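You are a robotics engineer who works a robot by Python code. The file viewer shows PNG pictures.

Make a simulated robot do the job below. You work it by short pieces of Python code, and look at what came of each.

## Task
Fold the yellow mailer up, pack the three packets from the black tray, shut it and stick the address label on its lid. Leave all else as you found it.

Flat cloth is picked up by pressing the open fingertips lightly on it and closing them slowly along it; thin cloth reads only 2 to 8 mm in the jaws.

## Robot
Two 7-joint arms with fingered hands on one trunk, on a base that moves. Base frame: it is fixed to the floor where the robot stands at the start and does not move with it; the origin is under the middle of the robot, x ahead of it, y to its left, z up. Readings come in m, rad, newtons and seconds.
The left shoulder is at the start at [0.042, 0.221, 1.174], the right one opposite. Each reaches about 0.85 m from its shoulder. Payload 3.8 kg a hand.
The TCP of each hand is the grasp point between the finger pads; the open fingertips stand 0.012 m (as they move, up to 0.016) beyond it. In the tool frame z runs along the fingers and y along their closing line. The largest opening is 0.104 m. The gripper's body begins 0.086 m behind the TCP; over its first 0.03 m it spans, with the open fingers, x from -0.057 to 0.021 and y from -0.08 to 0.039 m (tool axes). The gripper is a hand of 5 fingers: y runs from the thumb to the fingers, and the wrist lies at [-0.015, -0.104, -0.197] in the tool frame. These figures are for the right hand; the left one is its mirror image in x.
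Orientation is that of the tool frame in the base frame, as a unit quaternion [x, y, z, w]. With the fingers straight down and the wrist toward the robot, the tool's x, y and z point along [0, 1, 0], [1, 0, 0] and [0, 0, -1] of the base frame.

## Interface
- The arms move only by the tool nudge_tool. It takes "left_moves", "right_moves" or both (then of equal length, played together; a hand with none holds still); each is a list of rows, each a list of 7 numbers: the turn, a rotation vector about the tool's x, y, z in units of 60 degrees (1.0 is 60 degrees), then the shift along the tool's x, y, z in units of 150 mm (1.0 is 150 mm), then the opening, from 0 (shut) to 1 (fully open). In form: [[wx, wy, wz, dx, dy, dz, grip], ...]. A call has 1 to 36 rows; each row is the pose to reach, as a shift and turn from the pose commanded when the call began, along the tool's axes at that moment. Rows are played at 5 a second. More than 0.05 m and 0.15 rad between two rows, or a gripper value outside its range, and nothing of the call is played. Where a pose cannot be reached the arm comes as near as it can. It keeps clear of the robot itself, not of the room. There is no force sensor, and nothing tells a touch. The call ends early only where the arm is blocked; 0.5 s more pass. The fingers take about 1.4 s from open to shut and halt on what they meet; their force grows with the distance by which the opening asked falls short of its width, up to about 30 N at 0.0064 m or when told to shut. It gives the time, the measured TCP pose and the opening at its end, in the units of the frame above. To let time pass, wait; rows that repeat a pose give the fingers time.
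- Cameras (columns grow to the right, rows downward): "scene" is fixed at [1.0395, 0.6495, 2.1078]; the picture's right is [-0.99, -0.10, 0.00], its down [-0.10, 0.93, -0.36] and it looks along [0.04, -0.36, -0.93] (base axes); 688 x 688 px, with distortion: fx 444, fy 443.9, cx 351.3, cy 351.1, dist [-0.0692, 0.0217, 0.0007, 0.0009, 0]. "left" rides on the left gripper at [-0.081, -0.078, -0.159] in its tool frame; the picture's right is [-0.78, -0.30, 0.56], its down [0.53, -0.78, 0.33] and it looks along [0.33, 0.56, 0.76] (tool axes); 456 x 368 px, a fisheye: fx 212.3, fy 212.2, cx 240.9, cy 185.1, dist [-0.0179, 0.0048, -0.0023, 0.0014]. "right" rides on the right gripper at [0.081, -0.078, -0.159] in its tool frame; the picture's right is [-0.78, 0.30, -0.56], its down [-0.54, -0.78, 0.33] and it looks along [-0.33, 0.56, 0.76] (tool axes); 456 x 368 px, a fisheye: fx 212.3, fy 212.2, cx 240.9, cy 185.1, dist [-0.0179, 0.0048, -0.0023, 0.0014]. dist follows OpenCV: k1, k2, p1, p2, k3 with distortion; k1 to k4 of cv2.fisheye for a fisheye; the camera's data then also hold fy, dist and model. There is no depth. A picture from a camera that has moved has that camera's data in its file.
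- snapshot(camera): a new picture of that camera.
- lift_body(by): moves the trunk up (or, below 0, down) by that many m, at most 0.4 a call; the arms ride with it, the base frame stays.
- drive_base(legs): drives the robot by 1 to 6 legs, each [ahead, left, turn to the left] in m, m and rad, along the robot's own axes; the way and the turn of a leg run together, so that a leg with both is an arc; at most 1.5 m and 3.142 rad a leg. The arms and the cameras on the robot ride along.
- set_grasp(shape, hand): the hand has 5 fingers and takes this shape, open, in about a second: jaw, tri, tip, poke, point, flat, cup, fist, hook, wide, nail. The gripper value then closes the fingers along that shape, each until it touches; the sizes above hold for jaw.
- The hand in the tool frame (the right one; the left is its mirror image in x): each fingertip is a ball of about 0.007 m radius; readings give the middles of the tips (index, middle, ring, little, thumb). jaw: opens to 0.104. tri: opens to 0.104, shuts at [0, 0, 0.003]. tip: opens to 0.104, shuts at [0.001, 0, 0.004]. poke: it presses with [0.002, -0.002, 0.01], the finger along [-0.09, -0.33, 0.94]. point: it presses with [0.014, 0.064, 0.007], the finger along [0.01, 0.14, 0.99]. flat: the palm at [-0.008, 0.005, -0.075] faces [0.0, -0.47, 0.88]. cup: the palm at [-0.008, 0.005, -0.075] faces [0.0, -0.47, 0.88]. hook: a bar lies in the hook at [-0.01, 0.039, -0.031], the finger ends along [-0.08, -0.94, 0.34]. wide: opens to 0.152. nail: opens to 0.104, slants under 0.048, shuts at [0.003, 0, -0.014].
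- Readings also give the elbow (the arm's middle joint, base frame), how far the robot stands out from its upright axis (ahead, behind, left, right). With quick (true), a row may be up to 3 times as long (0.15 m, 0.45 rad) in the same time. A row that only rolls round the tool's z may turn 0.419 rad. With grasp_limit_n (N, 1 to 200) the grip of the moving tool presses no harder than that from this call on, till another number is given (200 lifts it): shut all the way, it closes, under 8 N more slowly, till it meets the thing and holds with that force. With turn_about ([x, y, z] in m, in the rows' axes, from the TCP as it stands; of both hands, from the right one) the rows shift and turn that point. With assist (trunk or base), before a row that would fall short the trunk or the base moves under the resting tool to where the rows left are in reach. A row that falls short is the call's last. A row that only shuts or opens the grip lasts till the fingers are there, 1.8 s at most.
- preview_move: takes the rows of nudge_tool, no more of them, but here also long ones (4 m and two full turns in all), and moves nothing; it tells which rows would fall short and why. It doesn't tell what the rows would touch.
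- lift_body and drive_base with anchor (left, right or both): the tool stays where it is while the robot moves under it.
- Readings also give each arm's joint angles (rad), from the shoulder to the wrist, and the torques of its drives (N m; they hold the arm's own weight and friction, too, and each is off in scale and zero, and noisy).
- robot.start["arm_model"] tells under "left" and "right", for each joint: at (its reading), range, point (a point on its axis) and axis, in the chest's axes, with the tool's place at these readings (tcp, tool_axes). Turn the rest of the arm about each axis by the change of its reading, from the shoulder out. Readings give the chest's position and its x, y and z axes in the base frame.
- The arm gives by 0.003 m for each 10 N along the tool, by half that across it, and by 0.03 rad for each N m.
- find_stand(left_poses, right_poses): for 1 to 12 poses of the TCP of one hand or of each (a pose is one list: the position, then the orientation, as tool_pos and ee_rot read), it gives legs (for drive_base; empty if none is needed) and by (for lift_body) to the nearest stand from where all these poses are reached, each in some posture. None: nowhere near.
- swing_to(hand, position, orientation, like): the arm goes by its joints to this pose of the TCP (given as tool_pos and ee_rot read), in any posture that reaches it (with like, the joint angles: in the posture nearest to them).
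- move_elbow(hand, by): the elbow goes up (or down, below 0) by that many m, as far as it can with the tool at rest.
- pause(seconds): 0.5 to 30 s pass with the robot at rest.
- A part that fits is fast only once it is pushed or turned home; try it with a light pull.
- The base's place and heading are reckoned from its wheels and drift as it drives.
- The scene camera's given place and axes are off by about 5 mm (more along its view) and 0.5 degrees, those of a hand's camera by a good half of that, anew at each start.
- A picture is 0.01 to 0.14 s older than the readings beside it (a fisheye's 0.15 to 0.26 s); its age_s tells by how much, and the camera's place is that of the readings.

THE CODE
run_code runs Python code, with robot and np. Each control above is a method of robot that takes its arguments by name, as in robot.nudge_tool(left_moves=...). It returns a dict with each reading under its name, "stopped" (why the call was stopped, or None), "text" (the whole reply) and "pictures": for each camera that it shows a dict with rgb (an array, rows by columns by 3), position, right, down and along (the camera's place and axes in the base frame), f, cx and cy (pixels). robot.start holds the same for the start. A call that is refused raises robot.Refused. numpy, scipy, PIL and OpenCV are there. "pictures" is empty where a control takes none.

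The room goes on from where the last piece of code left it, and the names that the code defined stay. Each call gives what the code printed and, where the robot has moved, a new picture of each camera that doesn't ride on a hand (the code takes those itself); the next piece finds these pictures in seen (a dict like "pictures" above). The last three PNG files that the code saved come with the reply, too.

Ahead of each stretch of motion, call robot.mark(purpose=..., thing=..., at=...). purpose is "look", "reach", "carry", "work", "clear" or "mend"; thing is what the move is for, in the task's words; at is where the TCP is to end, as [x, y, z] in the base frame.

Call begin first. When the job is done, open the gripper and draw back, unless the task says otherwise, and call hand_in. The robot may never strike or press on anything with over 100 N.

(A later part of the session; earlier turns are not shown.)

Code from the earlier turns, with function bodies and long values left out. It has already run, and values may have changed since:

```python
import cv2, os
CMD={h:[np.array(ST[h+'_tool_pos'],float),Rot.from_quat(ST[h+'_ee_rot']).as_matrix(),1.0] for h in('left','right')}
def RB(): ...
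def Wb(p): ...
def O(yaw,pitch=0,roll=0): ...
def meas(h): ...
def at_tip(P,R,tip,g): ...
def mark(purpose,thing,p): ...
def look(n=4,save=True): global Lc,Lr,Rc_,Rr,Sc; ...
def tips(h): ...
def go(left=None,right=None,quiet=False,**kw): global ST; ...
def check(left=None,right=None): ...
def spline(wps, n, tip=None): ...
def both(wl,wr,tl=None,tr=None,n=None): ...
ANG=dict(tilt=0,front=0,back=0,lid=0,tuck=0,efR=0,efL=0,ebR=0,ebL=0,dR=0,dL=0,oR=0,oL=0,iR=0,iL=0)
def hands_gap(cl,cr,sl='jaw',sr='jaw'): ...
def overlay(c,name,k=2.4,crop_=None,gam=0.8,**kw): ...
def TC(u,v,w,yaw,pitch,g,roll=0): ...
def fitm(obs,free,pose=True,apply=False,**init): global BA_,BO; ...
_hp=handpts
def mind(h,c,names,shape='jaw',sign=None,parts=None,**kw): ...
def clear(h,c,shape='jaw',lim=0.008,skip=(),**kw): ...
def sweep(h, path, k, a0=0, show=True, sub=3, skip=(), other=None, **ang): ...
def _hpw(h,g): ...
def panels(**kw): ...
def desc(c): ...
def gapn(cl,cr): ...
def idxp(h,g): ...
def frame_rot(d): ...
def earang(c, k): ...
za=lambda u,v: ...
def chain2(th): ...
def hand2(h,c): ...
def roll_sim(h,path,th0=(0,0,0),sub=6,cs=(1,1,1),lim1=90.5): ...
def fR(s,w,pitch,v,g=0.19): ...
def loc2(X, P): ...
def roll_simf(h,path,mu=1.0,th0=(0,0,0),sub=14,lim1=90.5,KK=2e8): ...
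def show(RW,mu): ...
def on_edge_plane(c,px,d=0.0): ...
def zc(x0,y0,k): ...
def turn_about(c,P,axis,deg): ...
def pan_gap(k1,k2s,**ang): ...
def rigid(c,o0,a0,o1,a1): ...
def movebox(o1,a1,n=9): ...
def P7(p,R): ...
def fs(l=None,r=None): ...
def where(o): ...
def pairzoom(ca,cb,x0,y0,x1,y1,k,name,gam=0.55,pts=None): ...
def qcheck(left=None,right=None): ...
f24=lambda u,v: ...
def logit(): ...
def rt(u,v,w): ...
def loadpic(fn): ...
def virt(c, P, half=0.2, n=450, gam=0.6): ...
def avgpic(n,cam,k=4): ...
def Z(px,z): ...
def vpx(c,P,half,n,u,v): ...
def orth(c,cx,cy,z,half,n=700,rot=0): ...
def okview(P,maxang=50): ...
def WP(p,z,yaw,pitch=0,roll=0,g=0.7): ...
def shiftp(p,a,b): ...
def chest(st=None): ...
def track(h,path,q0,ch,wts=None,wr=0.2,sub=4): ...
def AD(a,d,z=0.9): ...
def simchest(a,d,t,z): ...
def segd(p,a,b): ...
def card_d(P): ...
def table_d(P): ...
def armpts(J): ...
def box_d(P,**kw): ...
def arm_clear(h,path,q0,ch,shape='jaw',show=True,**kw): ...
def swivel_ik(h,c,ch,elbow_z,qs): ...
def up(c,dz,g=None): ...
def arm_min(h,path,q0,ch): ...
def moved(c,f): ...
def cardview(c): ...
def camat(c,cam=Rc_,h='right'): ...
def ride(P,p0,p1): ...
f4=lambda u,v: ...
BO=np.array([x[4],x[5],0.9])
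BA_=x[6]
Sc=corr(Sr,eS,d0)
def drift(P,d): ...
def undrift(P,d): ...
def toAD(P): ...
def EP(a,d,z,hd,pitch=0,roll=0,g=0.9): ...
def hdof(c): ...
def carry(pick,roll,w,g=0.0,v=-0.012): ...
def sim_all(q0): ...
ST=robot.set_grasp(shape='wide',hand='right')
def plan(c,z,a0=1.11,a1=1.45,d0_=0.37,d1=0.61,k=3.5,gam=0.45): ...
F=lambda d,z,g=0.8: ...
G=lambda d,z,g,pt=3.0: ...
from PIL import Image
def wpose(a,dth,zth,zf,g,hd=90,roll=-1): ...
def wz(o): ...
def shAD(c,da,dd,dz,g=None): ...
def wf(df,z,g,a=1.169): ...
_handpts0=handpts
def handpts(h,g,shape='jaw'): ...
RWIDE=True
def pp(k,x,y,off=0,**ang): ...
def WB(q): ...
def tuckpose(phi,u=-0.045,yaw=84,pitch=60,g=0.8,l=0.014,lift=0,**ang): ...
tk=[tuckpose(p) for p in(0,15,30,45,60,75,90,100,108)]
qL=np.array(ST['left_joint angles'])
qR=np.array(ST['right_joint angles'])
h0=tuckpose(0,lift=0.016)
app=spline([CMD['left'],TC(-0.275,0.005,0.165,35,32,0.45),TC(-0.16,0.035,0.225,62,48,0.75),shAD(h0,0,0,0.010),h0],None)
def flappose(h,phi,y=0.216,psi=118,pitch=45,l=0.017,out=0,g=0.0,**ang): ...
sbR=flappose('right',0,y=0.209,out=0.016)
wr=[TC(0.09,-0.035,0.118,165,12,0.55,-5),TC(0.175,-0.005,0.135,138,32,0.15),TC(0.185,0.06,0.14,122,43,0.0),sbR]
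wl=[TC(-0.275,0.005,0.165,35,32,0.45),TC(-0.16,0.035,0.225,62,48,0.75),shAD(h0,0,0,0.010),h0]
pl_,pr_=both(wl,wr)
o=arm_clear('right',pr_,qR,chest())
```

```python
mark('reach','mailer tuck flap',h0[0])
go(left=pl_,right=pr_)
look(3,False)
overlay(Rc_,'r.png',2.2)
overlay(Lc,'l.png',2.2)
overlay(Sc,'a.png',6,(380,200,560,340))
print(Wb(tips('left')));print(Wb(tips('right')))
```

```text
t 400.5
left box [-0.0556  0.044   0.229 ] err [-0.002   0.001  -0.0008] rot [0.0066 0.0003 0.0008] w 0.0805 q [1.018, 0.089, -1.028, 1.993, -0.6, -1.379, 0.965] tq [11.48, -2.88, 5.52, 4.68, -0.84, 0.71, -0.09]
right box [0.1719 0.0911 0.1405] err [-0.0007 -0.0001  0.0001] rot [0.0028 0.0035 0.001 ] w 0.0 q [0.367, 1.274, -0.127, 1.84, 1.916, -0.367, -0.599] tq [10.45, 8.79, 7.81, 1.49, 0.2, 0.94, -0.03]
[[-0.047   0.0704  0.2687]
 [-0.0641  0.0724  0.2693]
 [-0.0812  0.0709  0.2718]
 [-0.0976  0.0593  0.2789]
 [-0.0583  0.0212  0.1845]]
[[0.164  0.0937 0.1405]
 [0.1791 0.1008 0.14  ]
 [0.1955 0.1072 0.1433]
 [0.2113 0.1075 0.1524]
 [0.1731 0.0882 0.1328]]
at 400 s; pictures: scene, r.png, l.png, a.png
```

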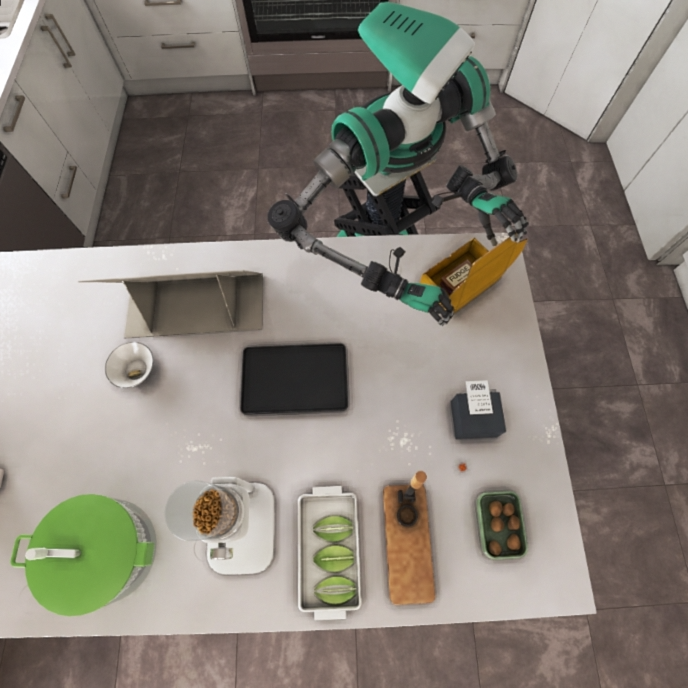

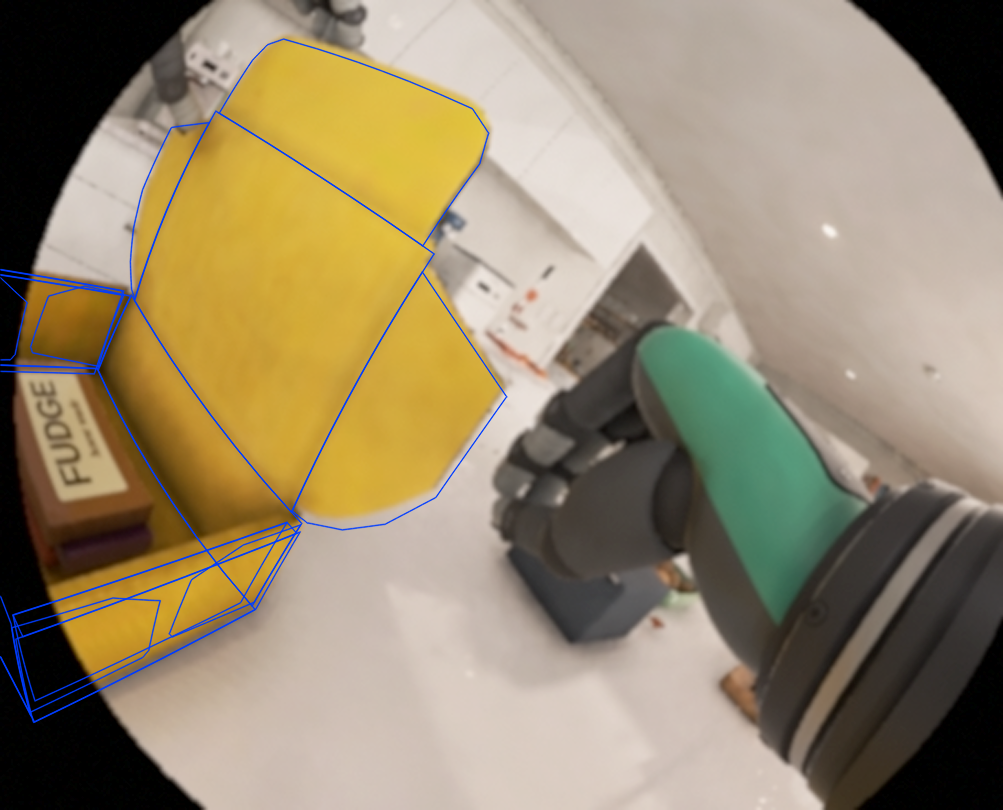

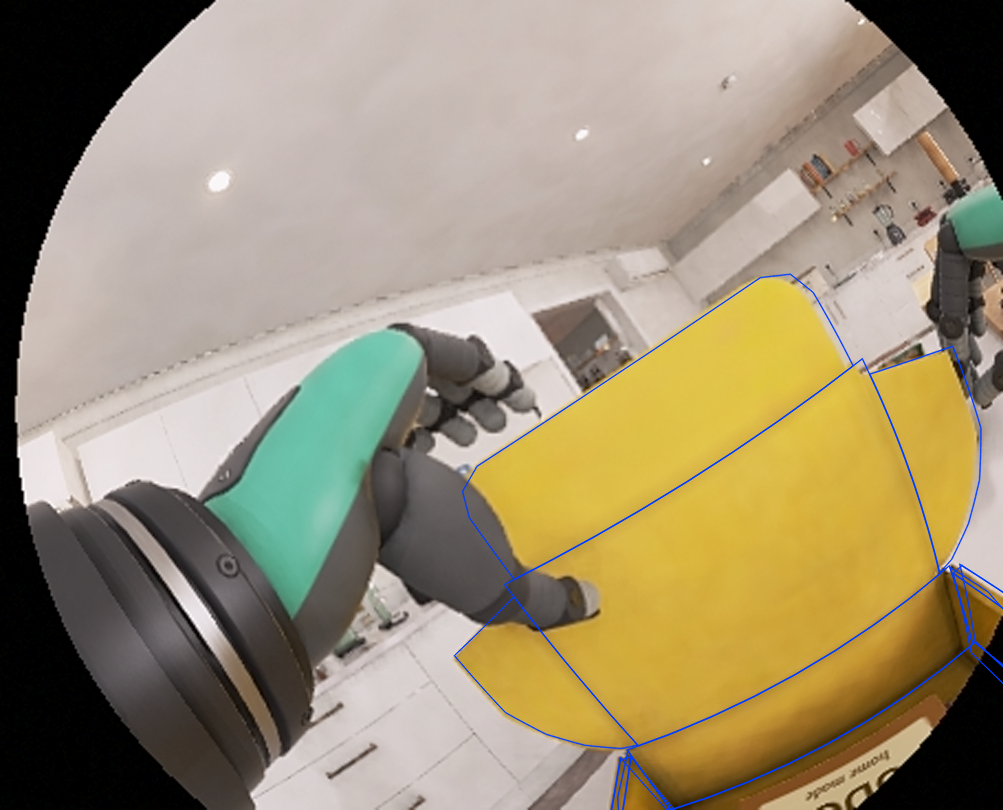

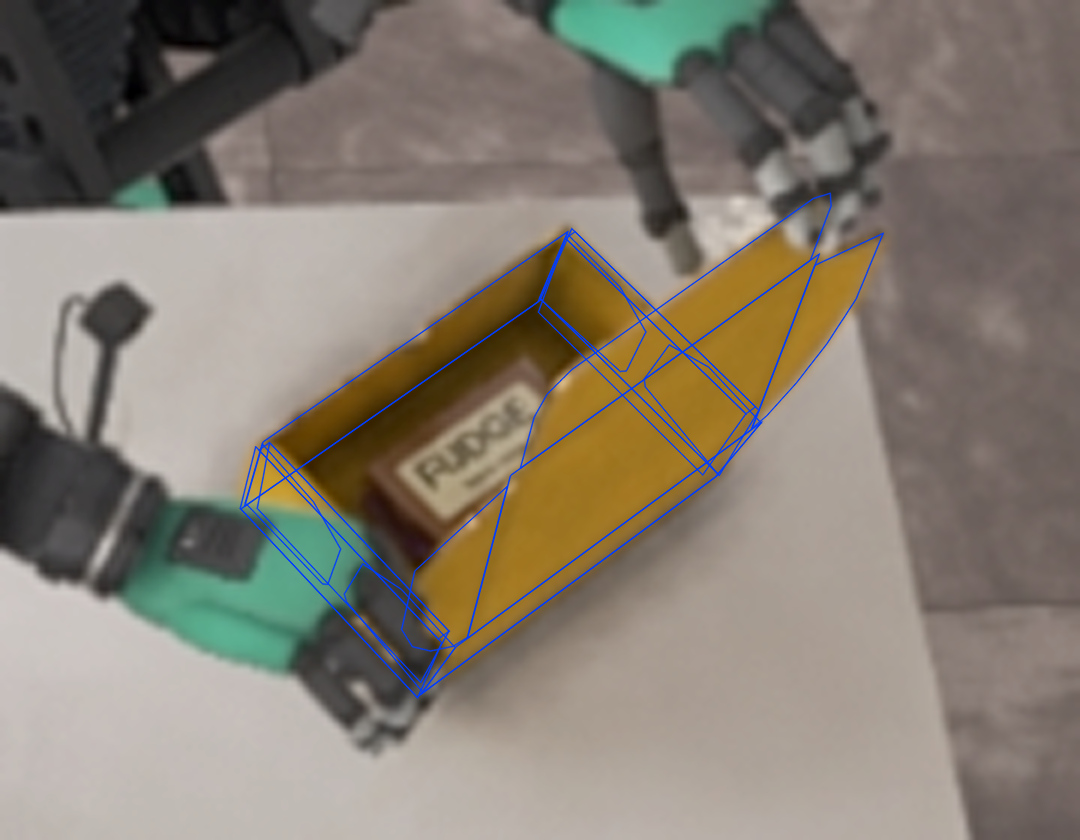

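```python
p1=[tuckpose(0,lift=0.004)]+[tuckpose(p) for p in(10,24,38,50,62)]
mark('work','mailer tuck flap',tuckpose(108)[0])
go(left=p1)
look(3,False)
overlay(Rc_,'r.png',2.2,tuck=62)
overlay(Lc,'l.png',2.2,tuck=62)
overlay(Sc,'a.png',6,(380,200,560,340),tuck=62)
```

```text
t 402.2
left box [-0.0549 -0.0046  0.1831] err [-0.0013 -0.0022  0.0033] rot [ 0.0081 -0.0031 -0.0025] w 0.0802 q [0.899, 0.141, -1.154, 2.11, -0.749, -1.44, 1.025] tq [7.71, -2.2, 4.02, 2.58, -0.11, -0.14, -0.19]
right box [0.1719 0.0911 0.1401] err [-0.0007 -0.0001 -0.0003] rot [ 0.0021  0.0043 -0.0016] w 0.0 q [0.368, 1.274, -0.129, 1.84, 1.916, -0.367, -0.597] tq [10.53, 9.68, 8.01, 2.2, 0.27, 0.96, -0.02]
at 402 s; pictures: scene, r.png, l.png, a.png
```

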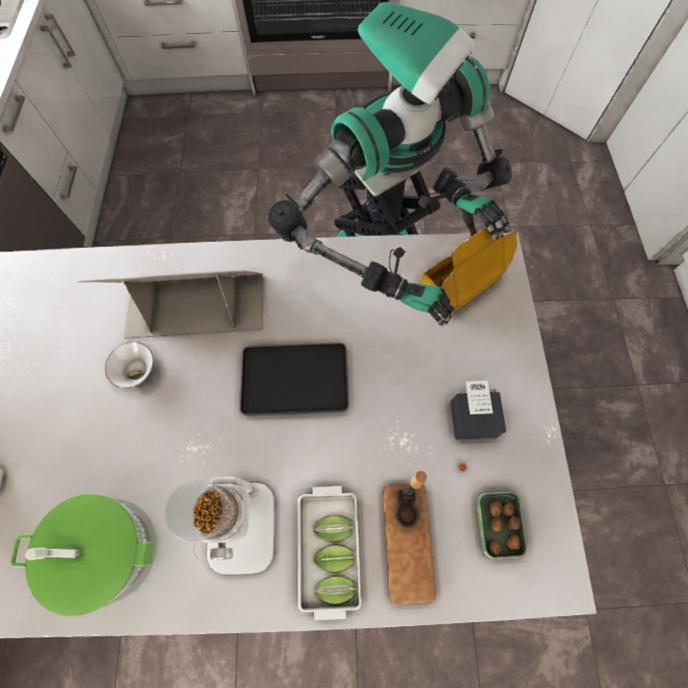

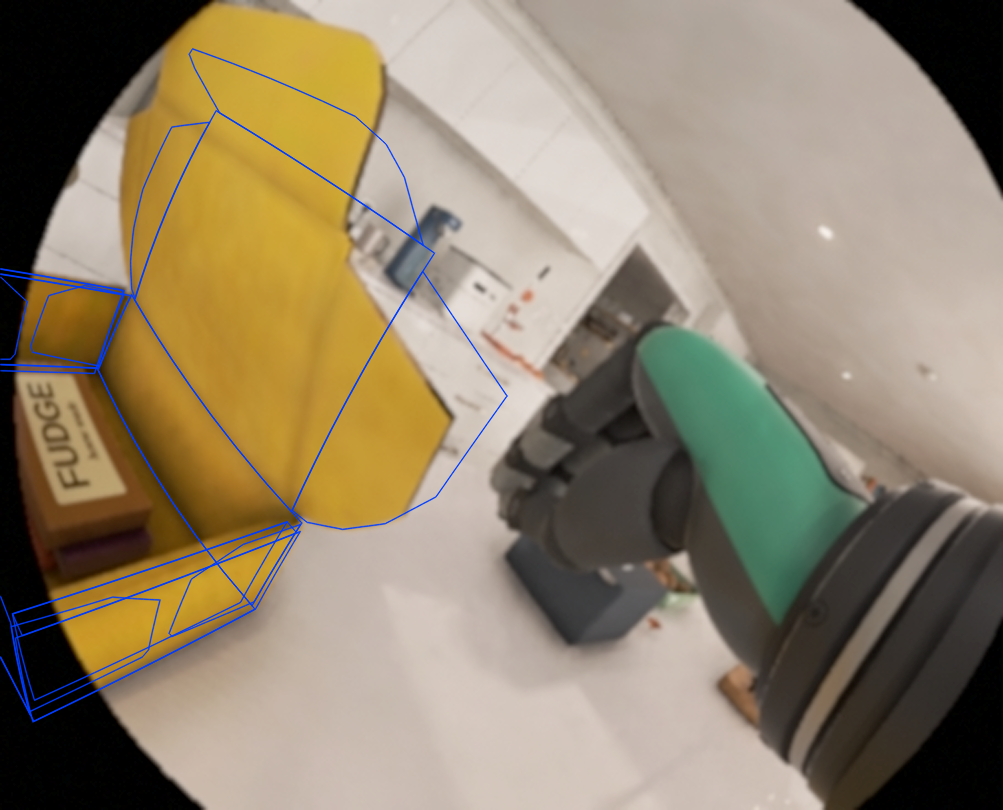

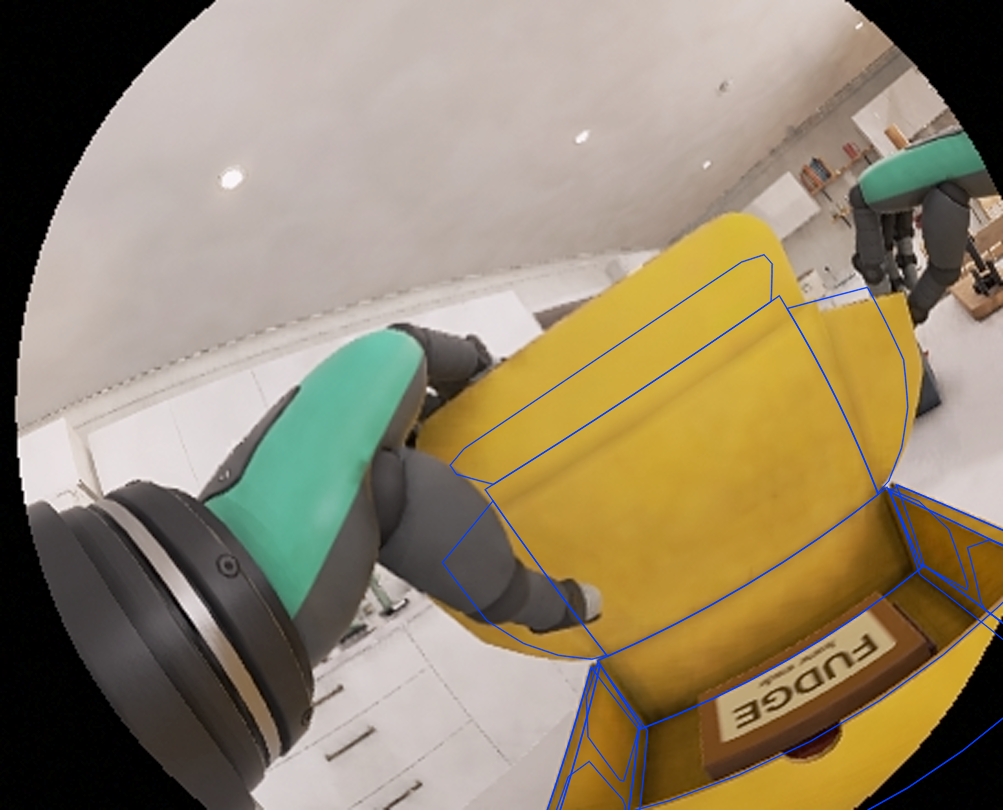

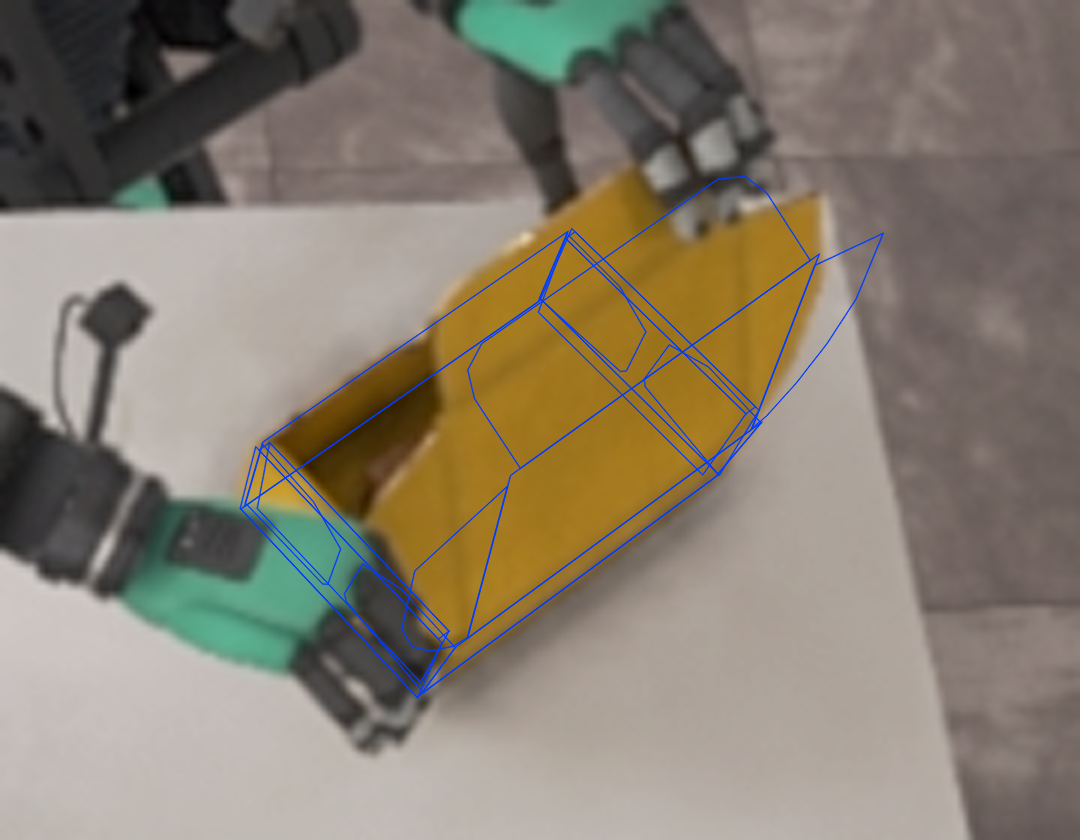

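```python
def f22(u,v): return np.array([(u+.5)/2.2-.5,(v+.5)/2.2-.5])
def f6(u,v): return np.array([380+(u+.5)/6-.5,200+(v+.5)/6-.5])
obs=[(Rc_,'lid',(0.098,0.265),f22(352,238)),(Rc_,'dR',(0.151,0.24),f22(453,417)),(Rc_,'tuck',(0.087,0.314),f22(379,50)),(Lc,'dR',(0.151,0.24),f22(905,293)),(Lc,'tuck',(0.087,0.314),f22(756,217)),(Sc,'dL',(-0.151,0.24),f6(820,195)),(Sc,'tuck',(0.087,0.314),f6(437,312))]
r=fitm(obs,['lid','tuck'],pose=False,lid=28,tuck=25)
overlay(Rc_,'r.png',2.2,**r)
overlay(Lc,'l.png',2.2,**r)
overlay(Sc,'a.png',6,(380,200,560,340),**r)
print(Wb(tips('left')));print(np.round(ST['left_fingertips'],4));print(pp('tuck',0,0.32,**r),pp('tuck',0,0.265,**r))
p,R=meas('left');print(clear('left',[p,R,0.8],lim=0.02,**r))
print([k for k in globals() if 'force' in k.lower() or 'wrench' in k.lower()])
```

```text
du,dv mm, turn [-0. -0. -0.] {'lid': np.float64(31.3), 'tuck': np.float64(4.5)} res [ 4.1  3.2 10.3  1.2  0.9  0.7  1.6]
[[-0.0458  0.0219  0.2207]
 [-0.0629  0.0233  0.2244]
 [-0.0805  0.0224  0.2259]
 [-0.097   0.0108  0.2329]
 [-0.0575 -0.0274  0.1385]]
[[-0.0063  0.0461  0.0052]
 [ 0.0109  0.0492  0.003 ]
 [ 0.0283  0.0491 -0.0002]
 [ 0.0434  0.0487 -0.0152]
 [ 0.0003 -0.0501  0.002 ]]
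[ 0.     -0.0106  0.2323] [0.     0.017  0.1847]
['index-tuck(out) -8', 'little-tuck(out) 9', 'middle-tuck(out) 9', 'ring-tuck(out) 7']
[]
at 402 s; pictures: r.png, l.png, a.png
```

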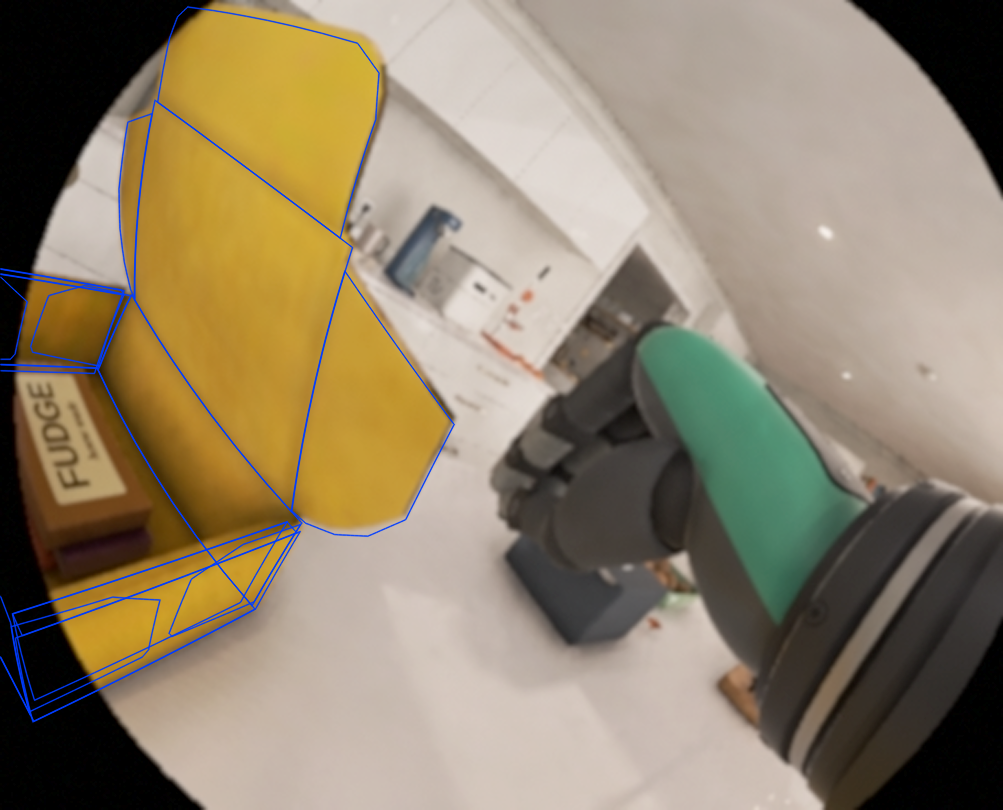

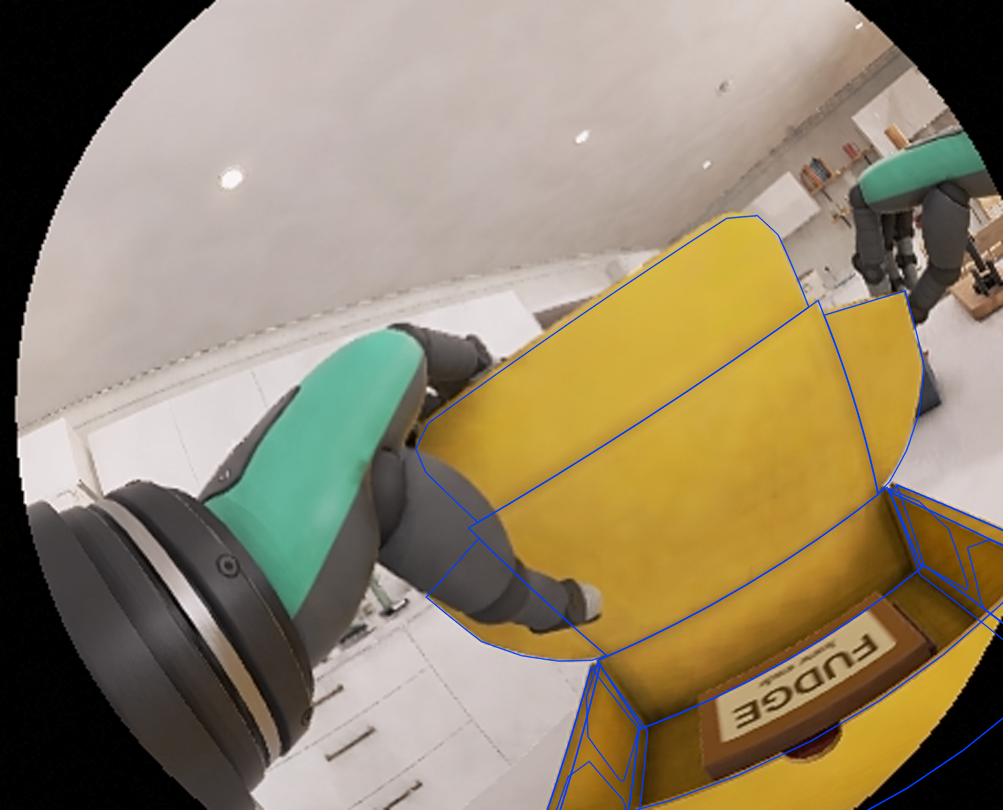

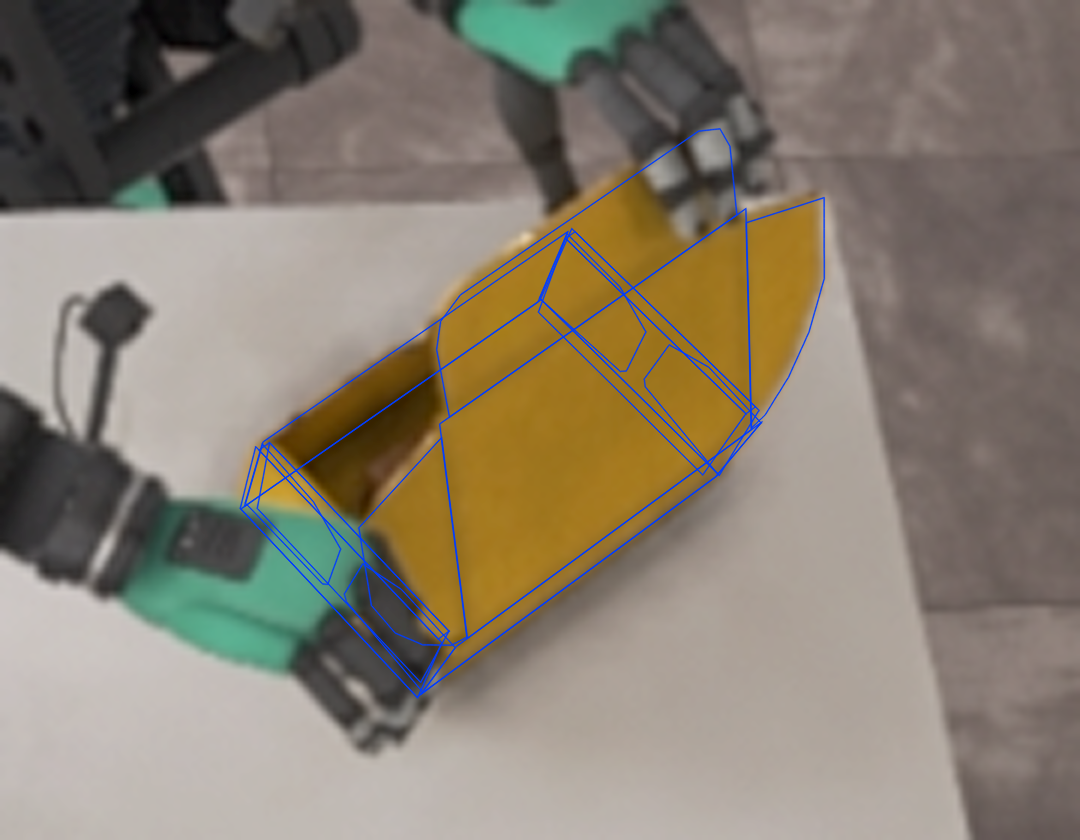

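```python
def LA(th): return 180-ANG['back']-th
def edgepose(th,phi,pitch,g,press=0.001,u=-0.047,yaw=84,ez=-0.031):
    A=dict(lid=LA(th),tuck=phi);E=pp('tuck',u,0.3215,**A);H=pp('lid',u,0.131,**A);d=(H-E)/np.linalg.norm(H-E)
    return at_tip(WB(E+press*d),O(yaw,pitch),np.array([-0.008,0.020+0.026*g,ez]),g)
print(desc(CMD['left']),desc(edgepose(64.4,4.5,60,0.8,0.005)))
def rep(c,th,phi):
    A=dict(lid=LA(th),tuck=phi)
    print(th,phi,desc(c),[round(1000*mind('left',c,[k],parts=['thumb'],**A),1) for k in('lid','tuck')],clear('left',c,lim=0.015,skip=('lid','tuck'),**A))
for th,phi,pit,g in[(65,5,68,0.6),(66,5,76,0.4),(68,5,78,0.3),(68,8,78,0.25),(78,18,78,0.25),(88,28,78,0.25),(88,32,78,0.25),(88,45,78,0.5),(88,60,78,0.7),(88,75,78,0.8)]:
    rep(edgepose(th,phi,pit,g),th,phi)
qL=np.array(ST['left_joint angles'])
pa=[edgepose(*x) for x in[(65,5,68,0.6),(66,5,76,0.4),(68,8,78,0.25),(78,18,78,0.25),(88,28,78,0.25),(88,45,78,0.5),(88,60,78,0.7),(88,75,78,0.8),(88,95,78,0.8)]]
o=arm_clear('left',pa,qL,chest(),lid=LA(80),tuck=30)
```

```text
(array([-0.0536, -0.0023,  0.1798]), 'yaw 84 pitch 60 g 0.80') (array([-0.0543, -0.0018,  0.1783]), 'yaw 84 pitch 60 g 0.80')
65 5 (array([-0.0533,  0.0067,  0.1887]), 'yaw 84 pitch 68 g 0.60') [np.float64(26.2), np.float64(31.9)] []
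66 5 (array([-0.0526,  0.0169,  0.1978]), 'yaw 84 pitch 76 g 0.40') [np.float64(4.5), np.float64(9.3)] []
68 5 (array([-0.0524,  0.0248,  0.2039]), 'yaw 84 pitch 78 g 0.30') [np.float64(-4.6), np.float64(-1.1)] []
68 8 (array([-0.0524,  0.0224,  0.2038]), 'yaw 84 pitch 78 g 0.25') [np.float64(-3.8), np.float64(-2.8)] []
78 18 (array([-0.0524,  0.0446,  0.2106]), 'yaw 84 pitch 78 g 0.25') [np.float64(-4.3), np.float64(-2.7)] []
88 28 (array([-0.0524,  0.0677,  0.2134]), 'yaw 84 pitch 78 g 0.25') [np.float64(-5.0), np.float64(-2.6)] []
88 32 (array([-0.0524,  0.0643,  0.2113]), 'yaw 84 pitch 78 g 0.25') [np.float64(-1.5), np.float64(1.1)] []
88 45 (array([-0.0525,  0.0532,  0.1968]), 'yaw 84 pitch 78 g 0.50') [np.float64(13.2), np.float64(31.3)] []
88 60 (array([-0.0526,  0.0435,  0.1799]), 'yaw 84 pitch 78 g 0.70') [np.float64(26.1), np.float64(60.8)] []
88 75 (array([-0.0527,  0.0376,  0.1636]), 'yaw 84 pitch 78 g 0.80') [np.float64(33.7), np.float64(66.4)] []
{'arm-table': '21 wrist@8', 'arm-card': '545 wrist@8', 'hand-card': '498 cam@0', 'arm-box': '46 wrist@8', 'hand-box': '-8 thumb@4'} Jmargin 0.46 J4@0 err 0.0000 elbow end [ 0.57 -0.25  0.93] q [ 0.89  0.23 -1.29  1.85 -1.17 -1.25  1.46]
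at 402 s; pictures: none, as the robot has not moved
```

```python
pa=[edgepose(*x,press=0.002) for x in[(65,5,66,0.64),(65,6,73,0.47),(66,9,78,0.32),(70,16,79,0.25),(77,23,79,0.25),(84,30,79,0.25),(88,35,79,0.25)]]
go(left=pa)
look(3,False)
A=dict(lid=LA(88),tuck=35)
overlay(Rc_,'r.png',2.2,**A)
overlay(Lc,'l.png',2.2,**A)
overlay(Sc,'a.png',6,(380,200,560,340),**A)
print(Wb(tips('left')));print(np.round(ST['left_fingertips'],4))
```

```text
t 404.9
left box [-0.0512  0.0612  0.2095] err [ 0.0011 -0.0015  0.0004] rot [-0.0041  0.0018 -0.0024] w 0.0277 q [0.998, 0.197, -1.194, 1.859, -1.026, -1.203, 1.358] tq [12.84, -2.37, 6.83, 5.2, -1.27, 0.17, 0.0]
right box [0.172  0.0914 0.1401] err [-0.0005  0.0002 -0.0003] rot [ 0.0021  0.0043 -0.0016] w 0.0 q [0.368, 1.272, -0.131, 1.84, 1.915, -0.367, -0.599] tq [10.0, 8.83, 8.22, 2.15, 0.29, 0.97, -0.01]
[[-0.0444  0.0708  0.2405]
 [-0.0609  0.0688  0.2239]
 [-0.0785  0.0684  0.2315]
 [-0.0937  0.0622  0.2524]
 [-0.0498  0.0597  0.1982]]
[[-0.0057  0.0324  0.0041]
 [ 0.0104  0.0154  0.0036]
 [ 0.0279  0.0224 -0.0001]
 [ 0.0424  0.0413 -0.0118]
 [-0.0016 -0.0113  0.0009]]
at 405 s; pictures: scene, r.png, l.png, a.png
```

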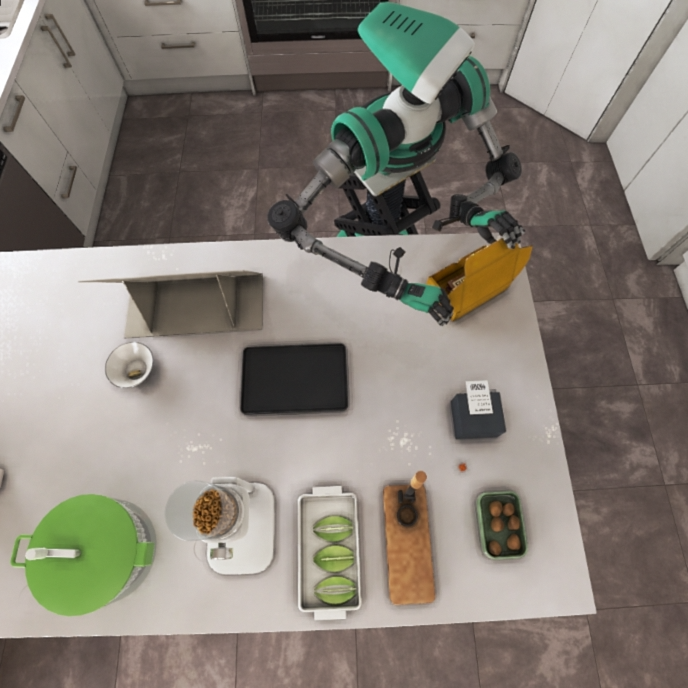

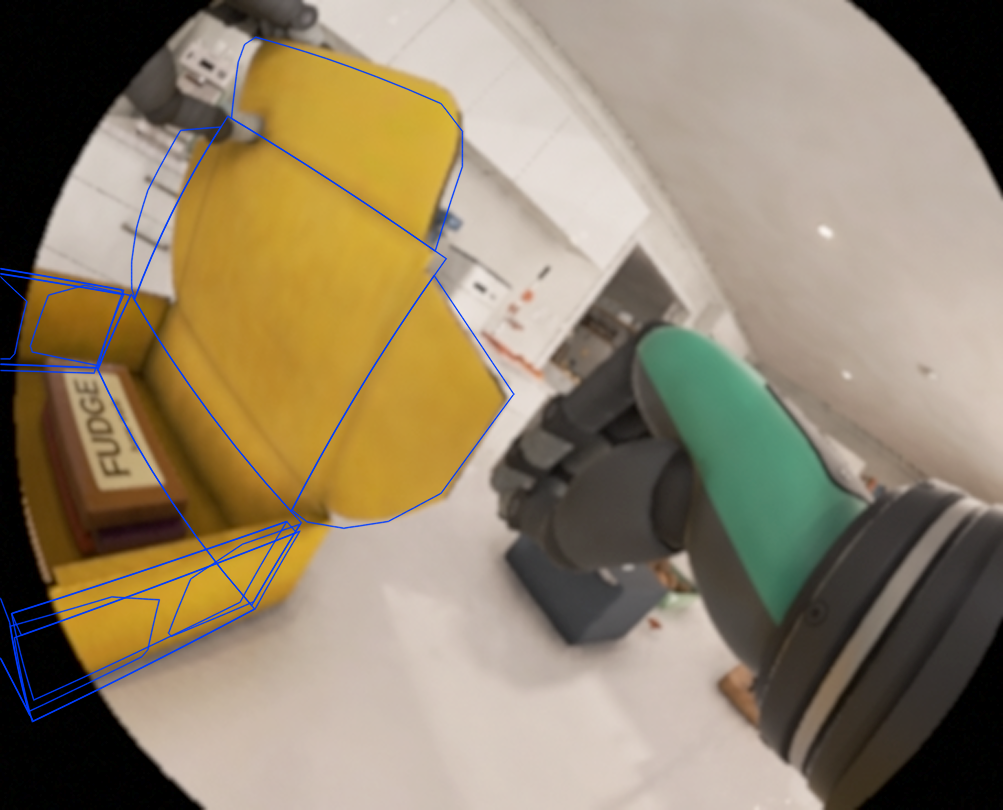

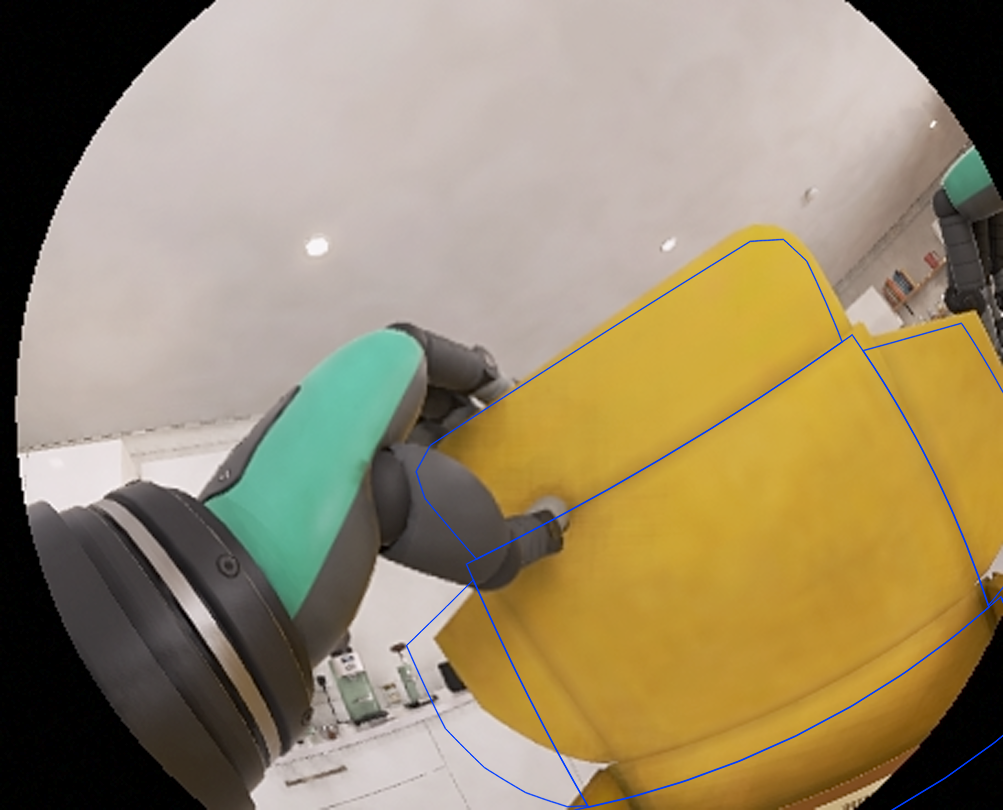

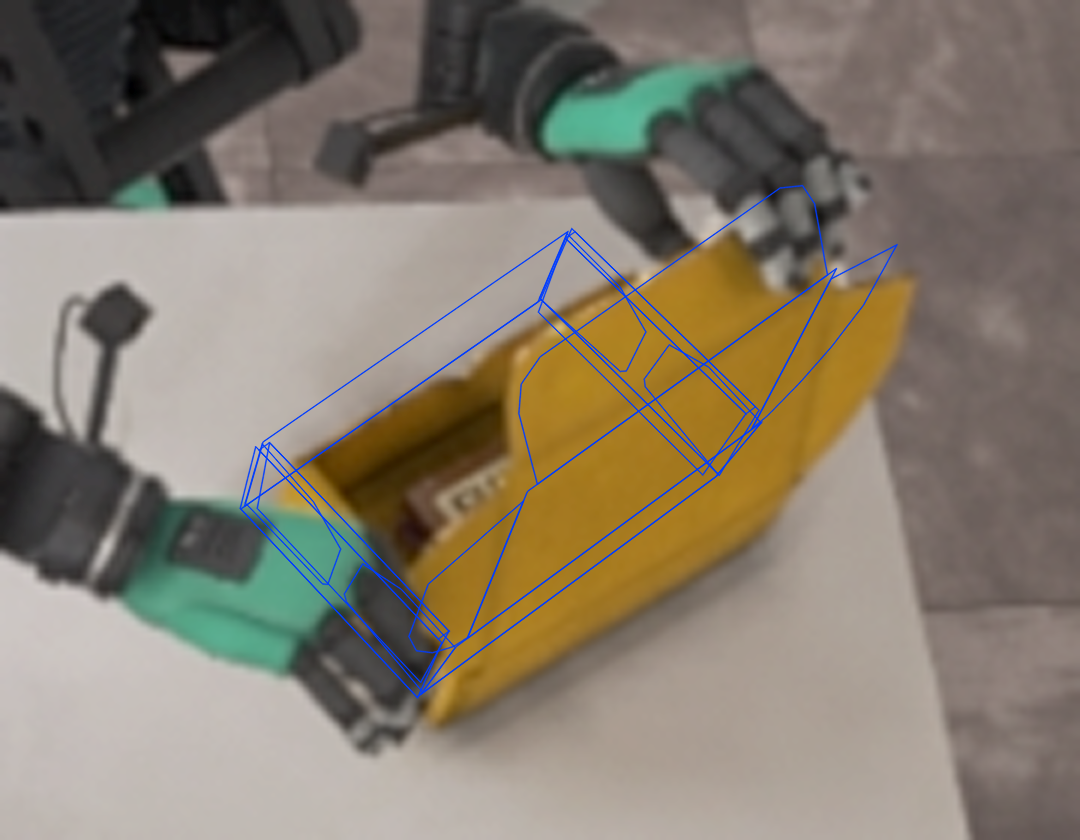

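```python
g8=lambda im,gm=0.8:(255*(im/255.)**gm).astype(np.uint8)
def plain(c,name,k,crop_=None,gm=0.8):
    x0,y0,x1,y1=crop_ or (0,0,c['rgb'].shape[1],c['rgb'].shape[0])
    Image.fromarray(g8(cv2.resize(c['rgb'][y0:y1,x0:x1],None,fx=k,fy=k,interpolation=cv2.INTER_CUBIC),gm)).save(name)
obs=[(Rc_,'lid',(0.098,0.131),f22(327,514)),(Rc_,'lid',(-0.098,0.131),f22(176,303)),(Rc_,'dR',(0.151,0.24),f22(505,397)),(Rc_,'tuck',(0.087,0.314),f22(457,97)),
(Lc,'dR',(0.151,0.24),f22(975,313)),(Lc,'dL',(-0.151,0.24),f22(435,638)),(Lc,'lid',(-0.098,0.131),f22(610,764)),(Lc,'lid',(0.098,0.131),f22(980,580)),(Lc,'tuck',(0.087,0.314),f22(785,228)),
(Sc,'dL',(-0.151,0.24),f6(915,277)),(Sc,'tuck',(0.087,0.314),f6(508,375)),(Sc,'base',(0.108,0.068),f6(435,728)),(Sc,'front',(0.1055,-0.133),f6(300,458))]
r=fitm(obs,['lid','tuck'],apply=True,lid=22,tuck=25)
ANG.update(r)
overlay(Rc_,'r.png',2.2)
overlay(Lc,'l.png',2.2)
overlay(Sc,'a.png',6,(380,200,560,340))
print(BO,BA_,toAD(BO));print(Wb(tips('left')));print(pp('tuck',0,0.3215),pp('tuck',0,0.265))
```

```text
du,dv mm, turn [-1.1 26.9 -5.7] {'lid': np.float64(20.3), 'tuck': np.float64(14.6)} res [ 3.7  3.5  4.5 12.5  2.4  2.1  5.4  6.3  1.8  0.3  0.6  1.   0.6]
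[ 0.7593 -0.0682  0.9   ] 36.509690833457995 [0.7443 0.208  0.9   ]
[[-0.0475  0.0394  0.2405]
 [-0.0637  0.0357  0.2239]
 [-0.0812  0.0336  0.2315]
 [-0.0957  0.0259  0.2524]
 [-0.0518  0.0277  0.1982]]
[0.     0.0136 0.2429] [0.     0.0411 0.1935]
at 405 s; pictures: r.png, l.png, a.png
```

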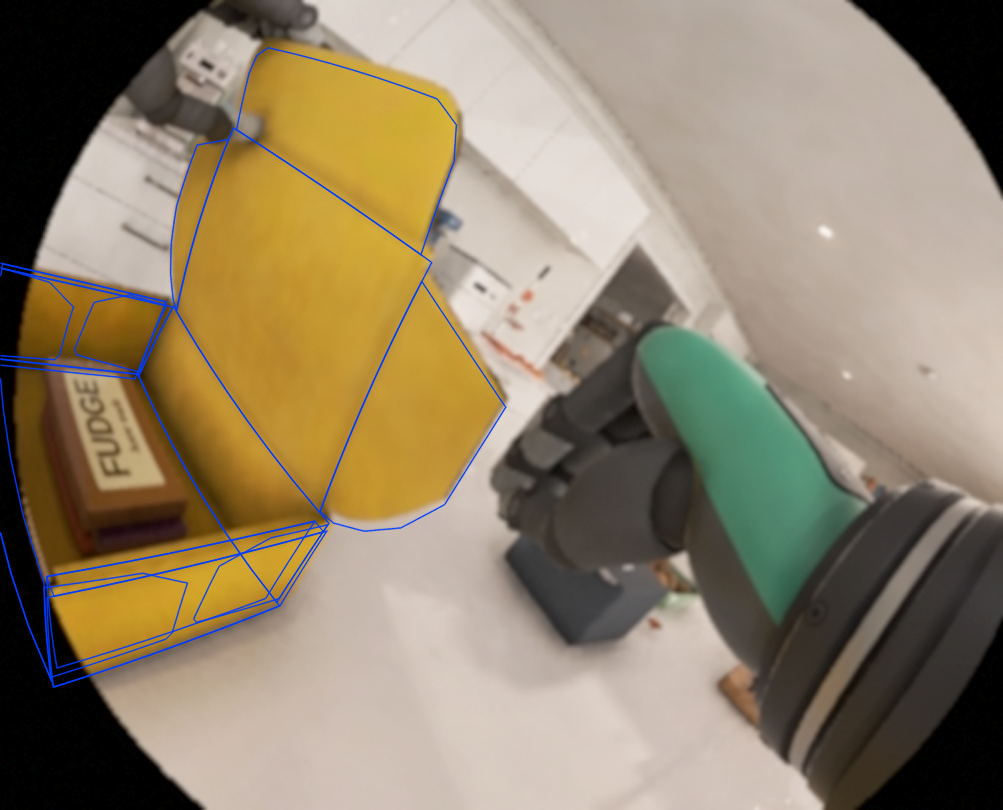

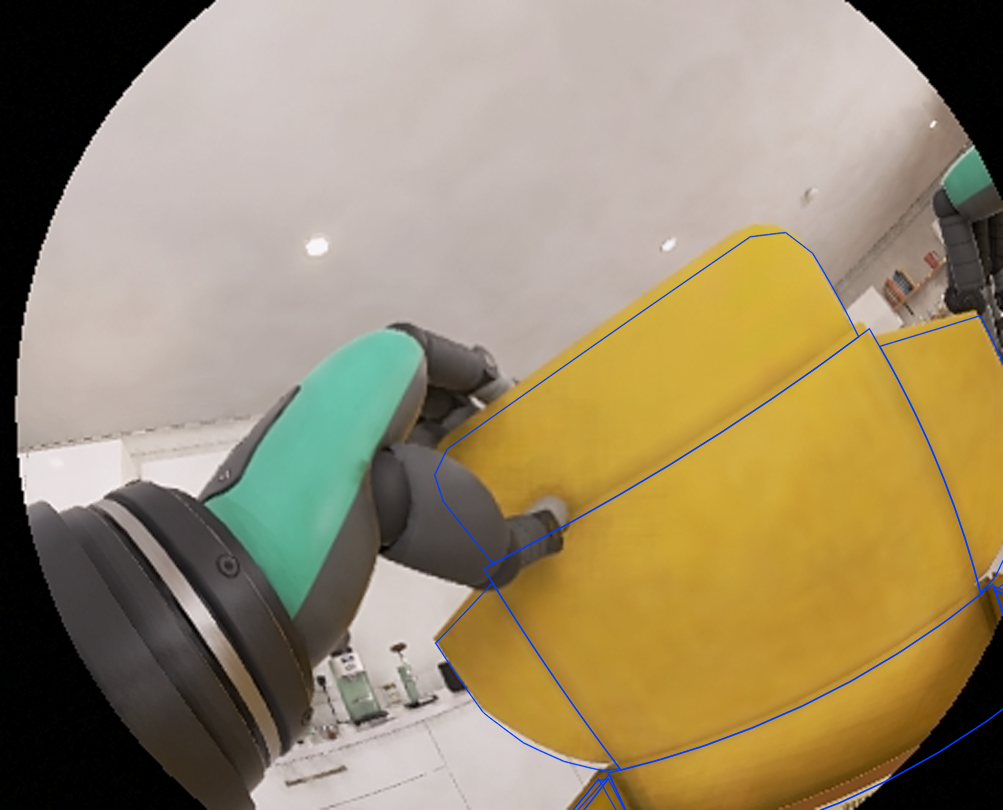

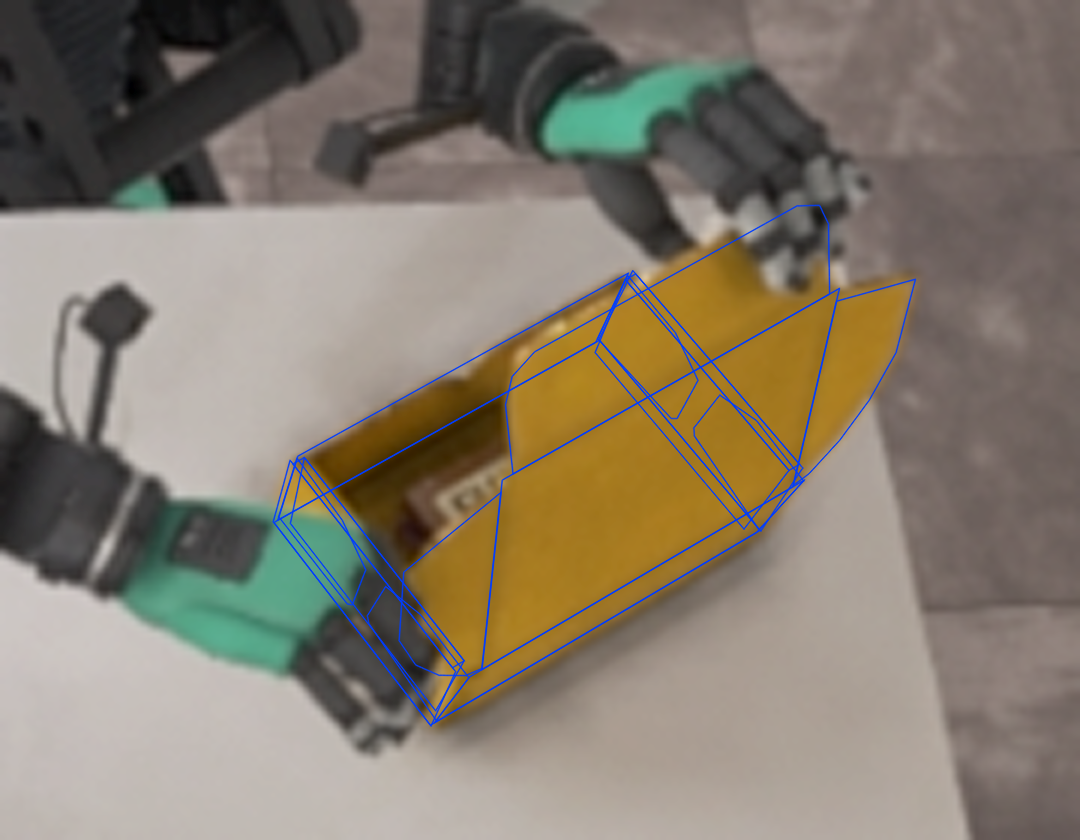

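```python
print(desc(CMD['left']));R=CMD['left'][1];print(R.T@(WB(pp('tuck',-0.05,0.3215))-meas('left')[0]))
kw=dict(u=-0.051,yaw=89)
spec=[(75.4,22,85,0.3,0.002,-0.021),(75,29,87,0.42,0.005,-0.026),(75,37,87,0.58,0.006,-0.029),(75,46,86,0.72,0.005,-0.031),(75,55,84,0.8,0.004,-0.031),(75,62,82,0.8,0.003,-0.031)]
pa=[edgepose(th,ph,p,g,press=pr,ez=ez,**kw) for th,ph,p,g,pr,ez in spec]
for c,s in zip(pa,spec): rep(c,s[0],s[1])
qL=np.array(ST['left_joint angles'])
o=arm_clear('left',pa,qL,chest(),lid=LA(75),tuck=30)
print(check(left=pa))
```

```text
(array([-0.0546,  0.0305,  0.2091]), 'yaw 90 pitch 79 g 0.25')
[-0.0034  0.0298 -0.0216]
75.4 22 (array([-0.0587,  0.0268,  0.2076]), 'yaw 89 pitch 85 g 0.30') [np.float64(6.2), np.float64(7.2)] []
75 29 (array([-0.0586,  0.0274,  0.1973]), 'yaw 89 pitch 87 g 0.42') [np.float64(8.6), np.float64(19.0)] []
75 37 (array([-0.0585,  0.0254,  0.1864]), 'yaw 89 pitch 87 g 0.58') [np.float64(15.9), np.float64(37.9)] []
75 46 (array([-0.0585,  0.0213,  0.1758]), 'yaw 89 pitch 86 g 0.72') [np.float64(25.6), np.float64(56.5)] []
75 55 (array([-0.0585,  0.0155,  0.1657]), 'yaw 89 pitch 84 g 0.80') [np.float64(36.8), np.float64(68.0)] []
75 62 (array([-0.0586,  0.0115,  0.1592]), 'yaw 89 pitch 82 g 0.80') [np.float64(44.0), np.float64(67.6)] []
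{'arm-table': '20 wrist@4', 'arm-card': '557 wrist@5', 'hand-card': '511 cam@5', 'arm-box': '49 wrist@2', 'hand-box': '-8 index@1'} Jmargin 0.63 J2@0 err 0.0000 elbow end [ 0.56 -0.25  0.94] q [ 0.92  0.26 -1.29  1.84 -1.22 -1.22  1.52]
True
at 405 s; pictures: scene
```

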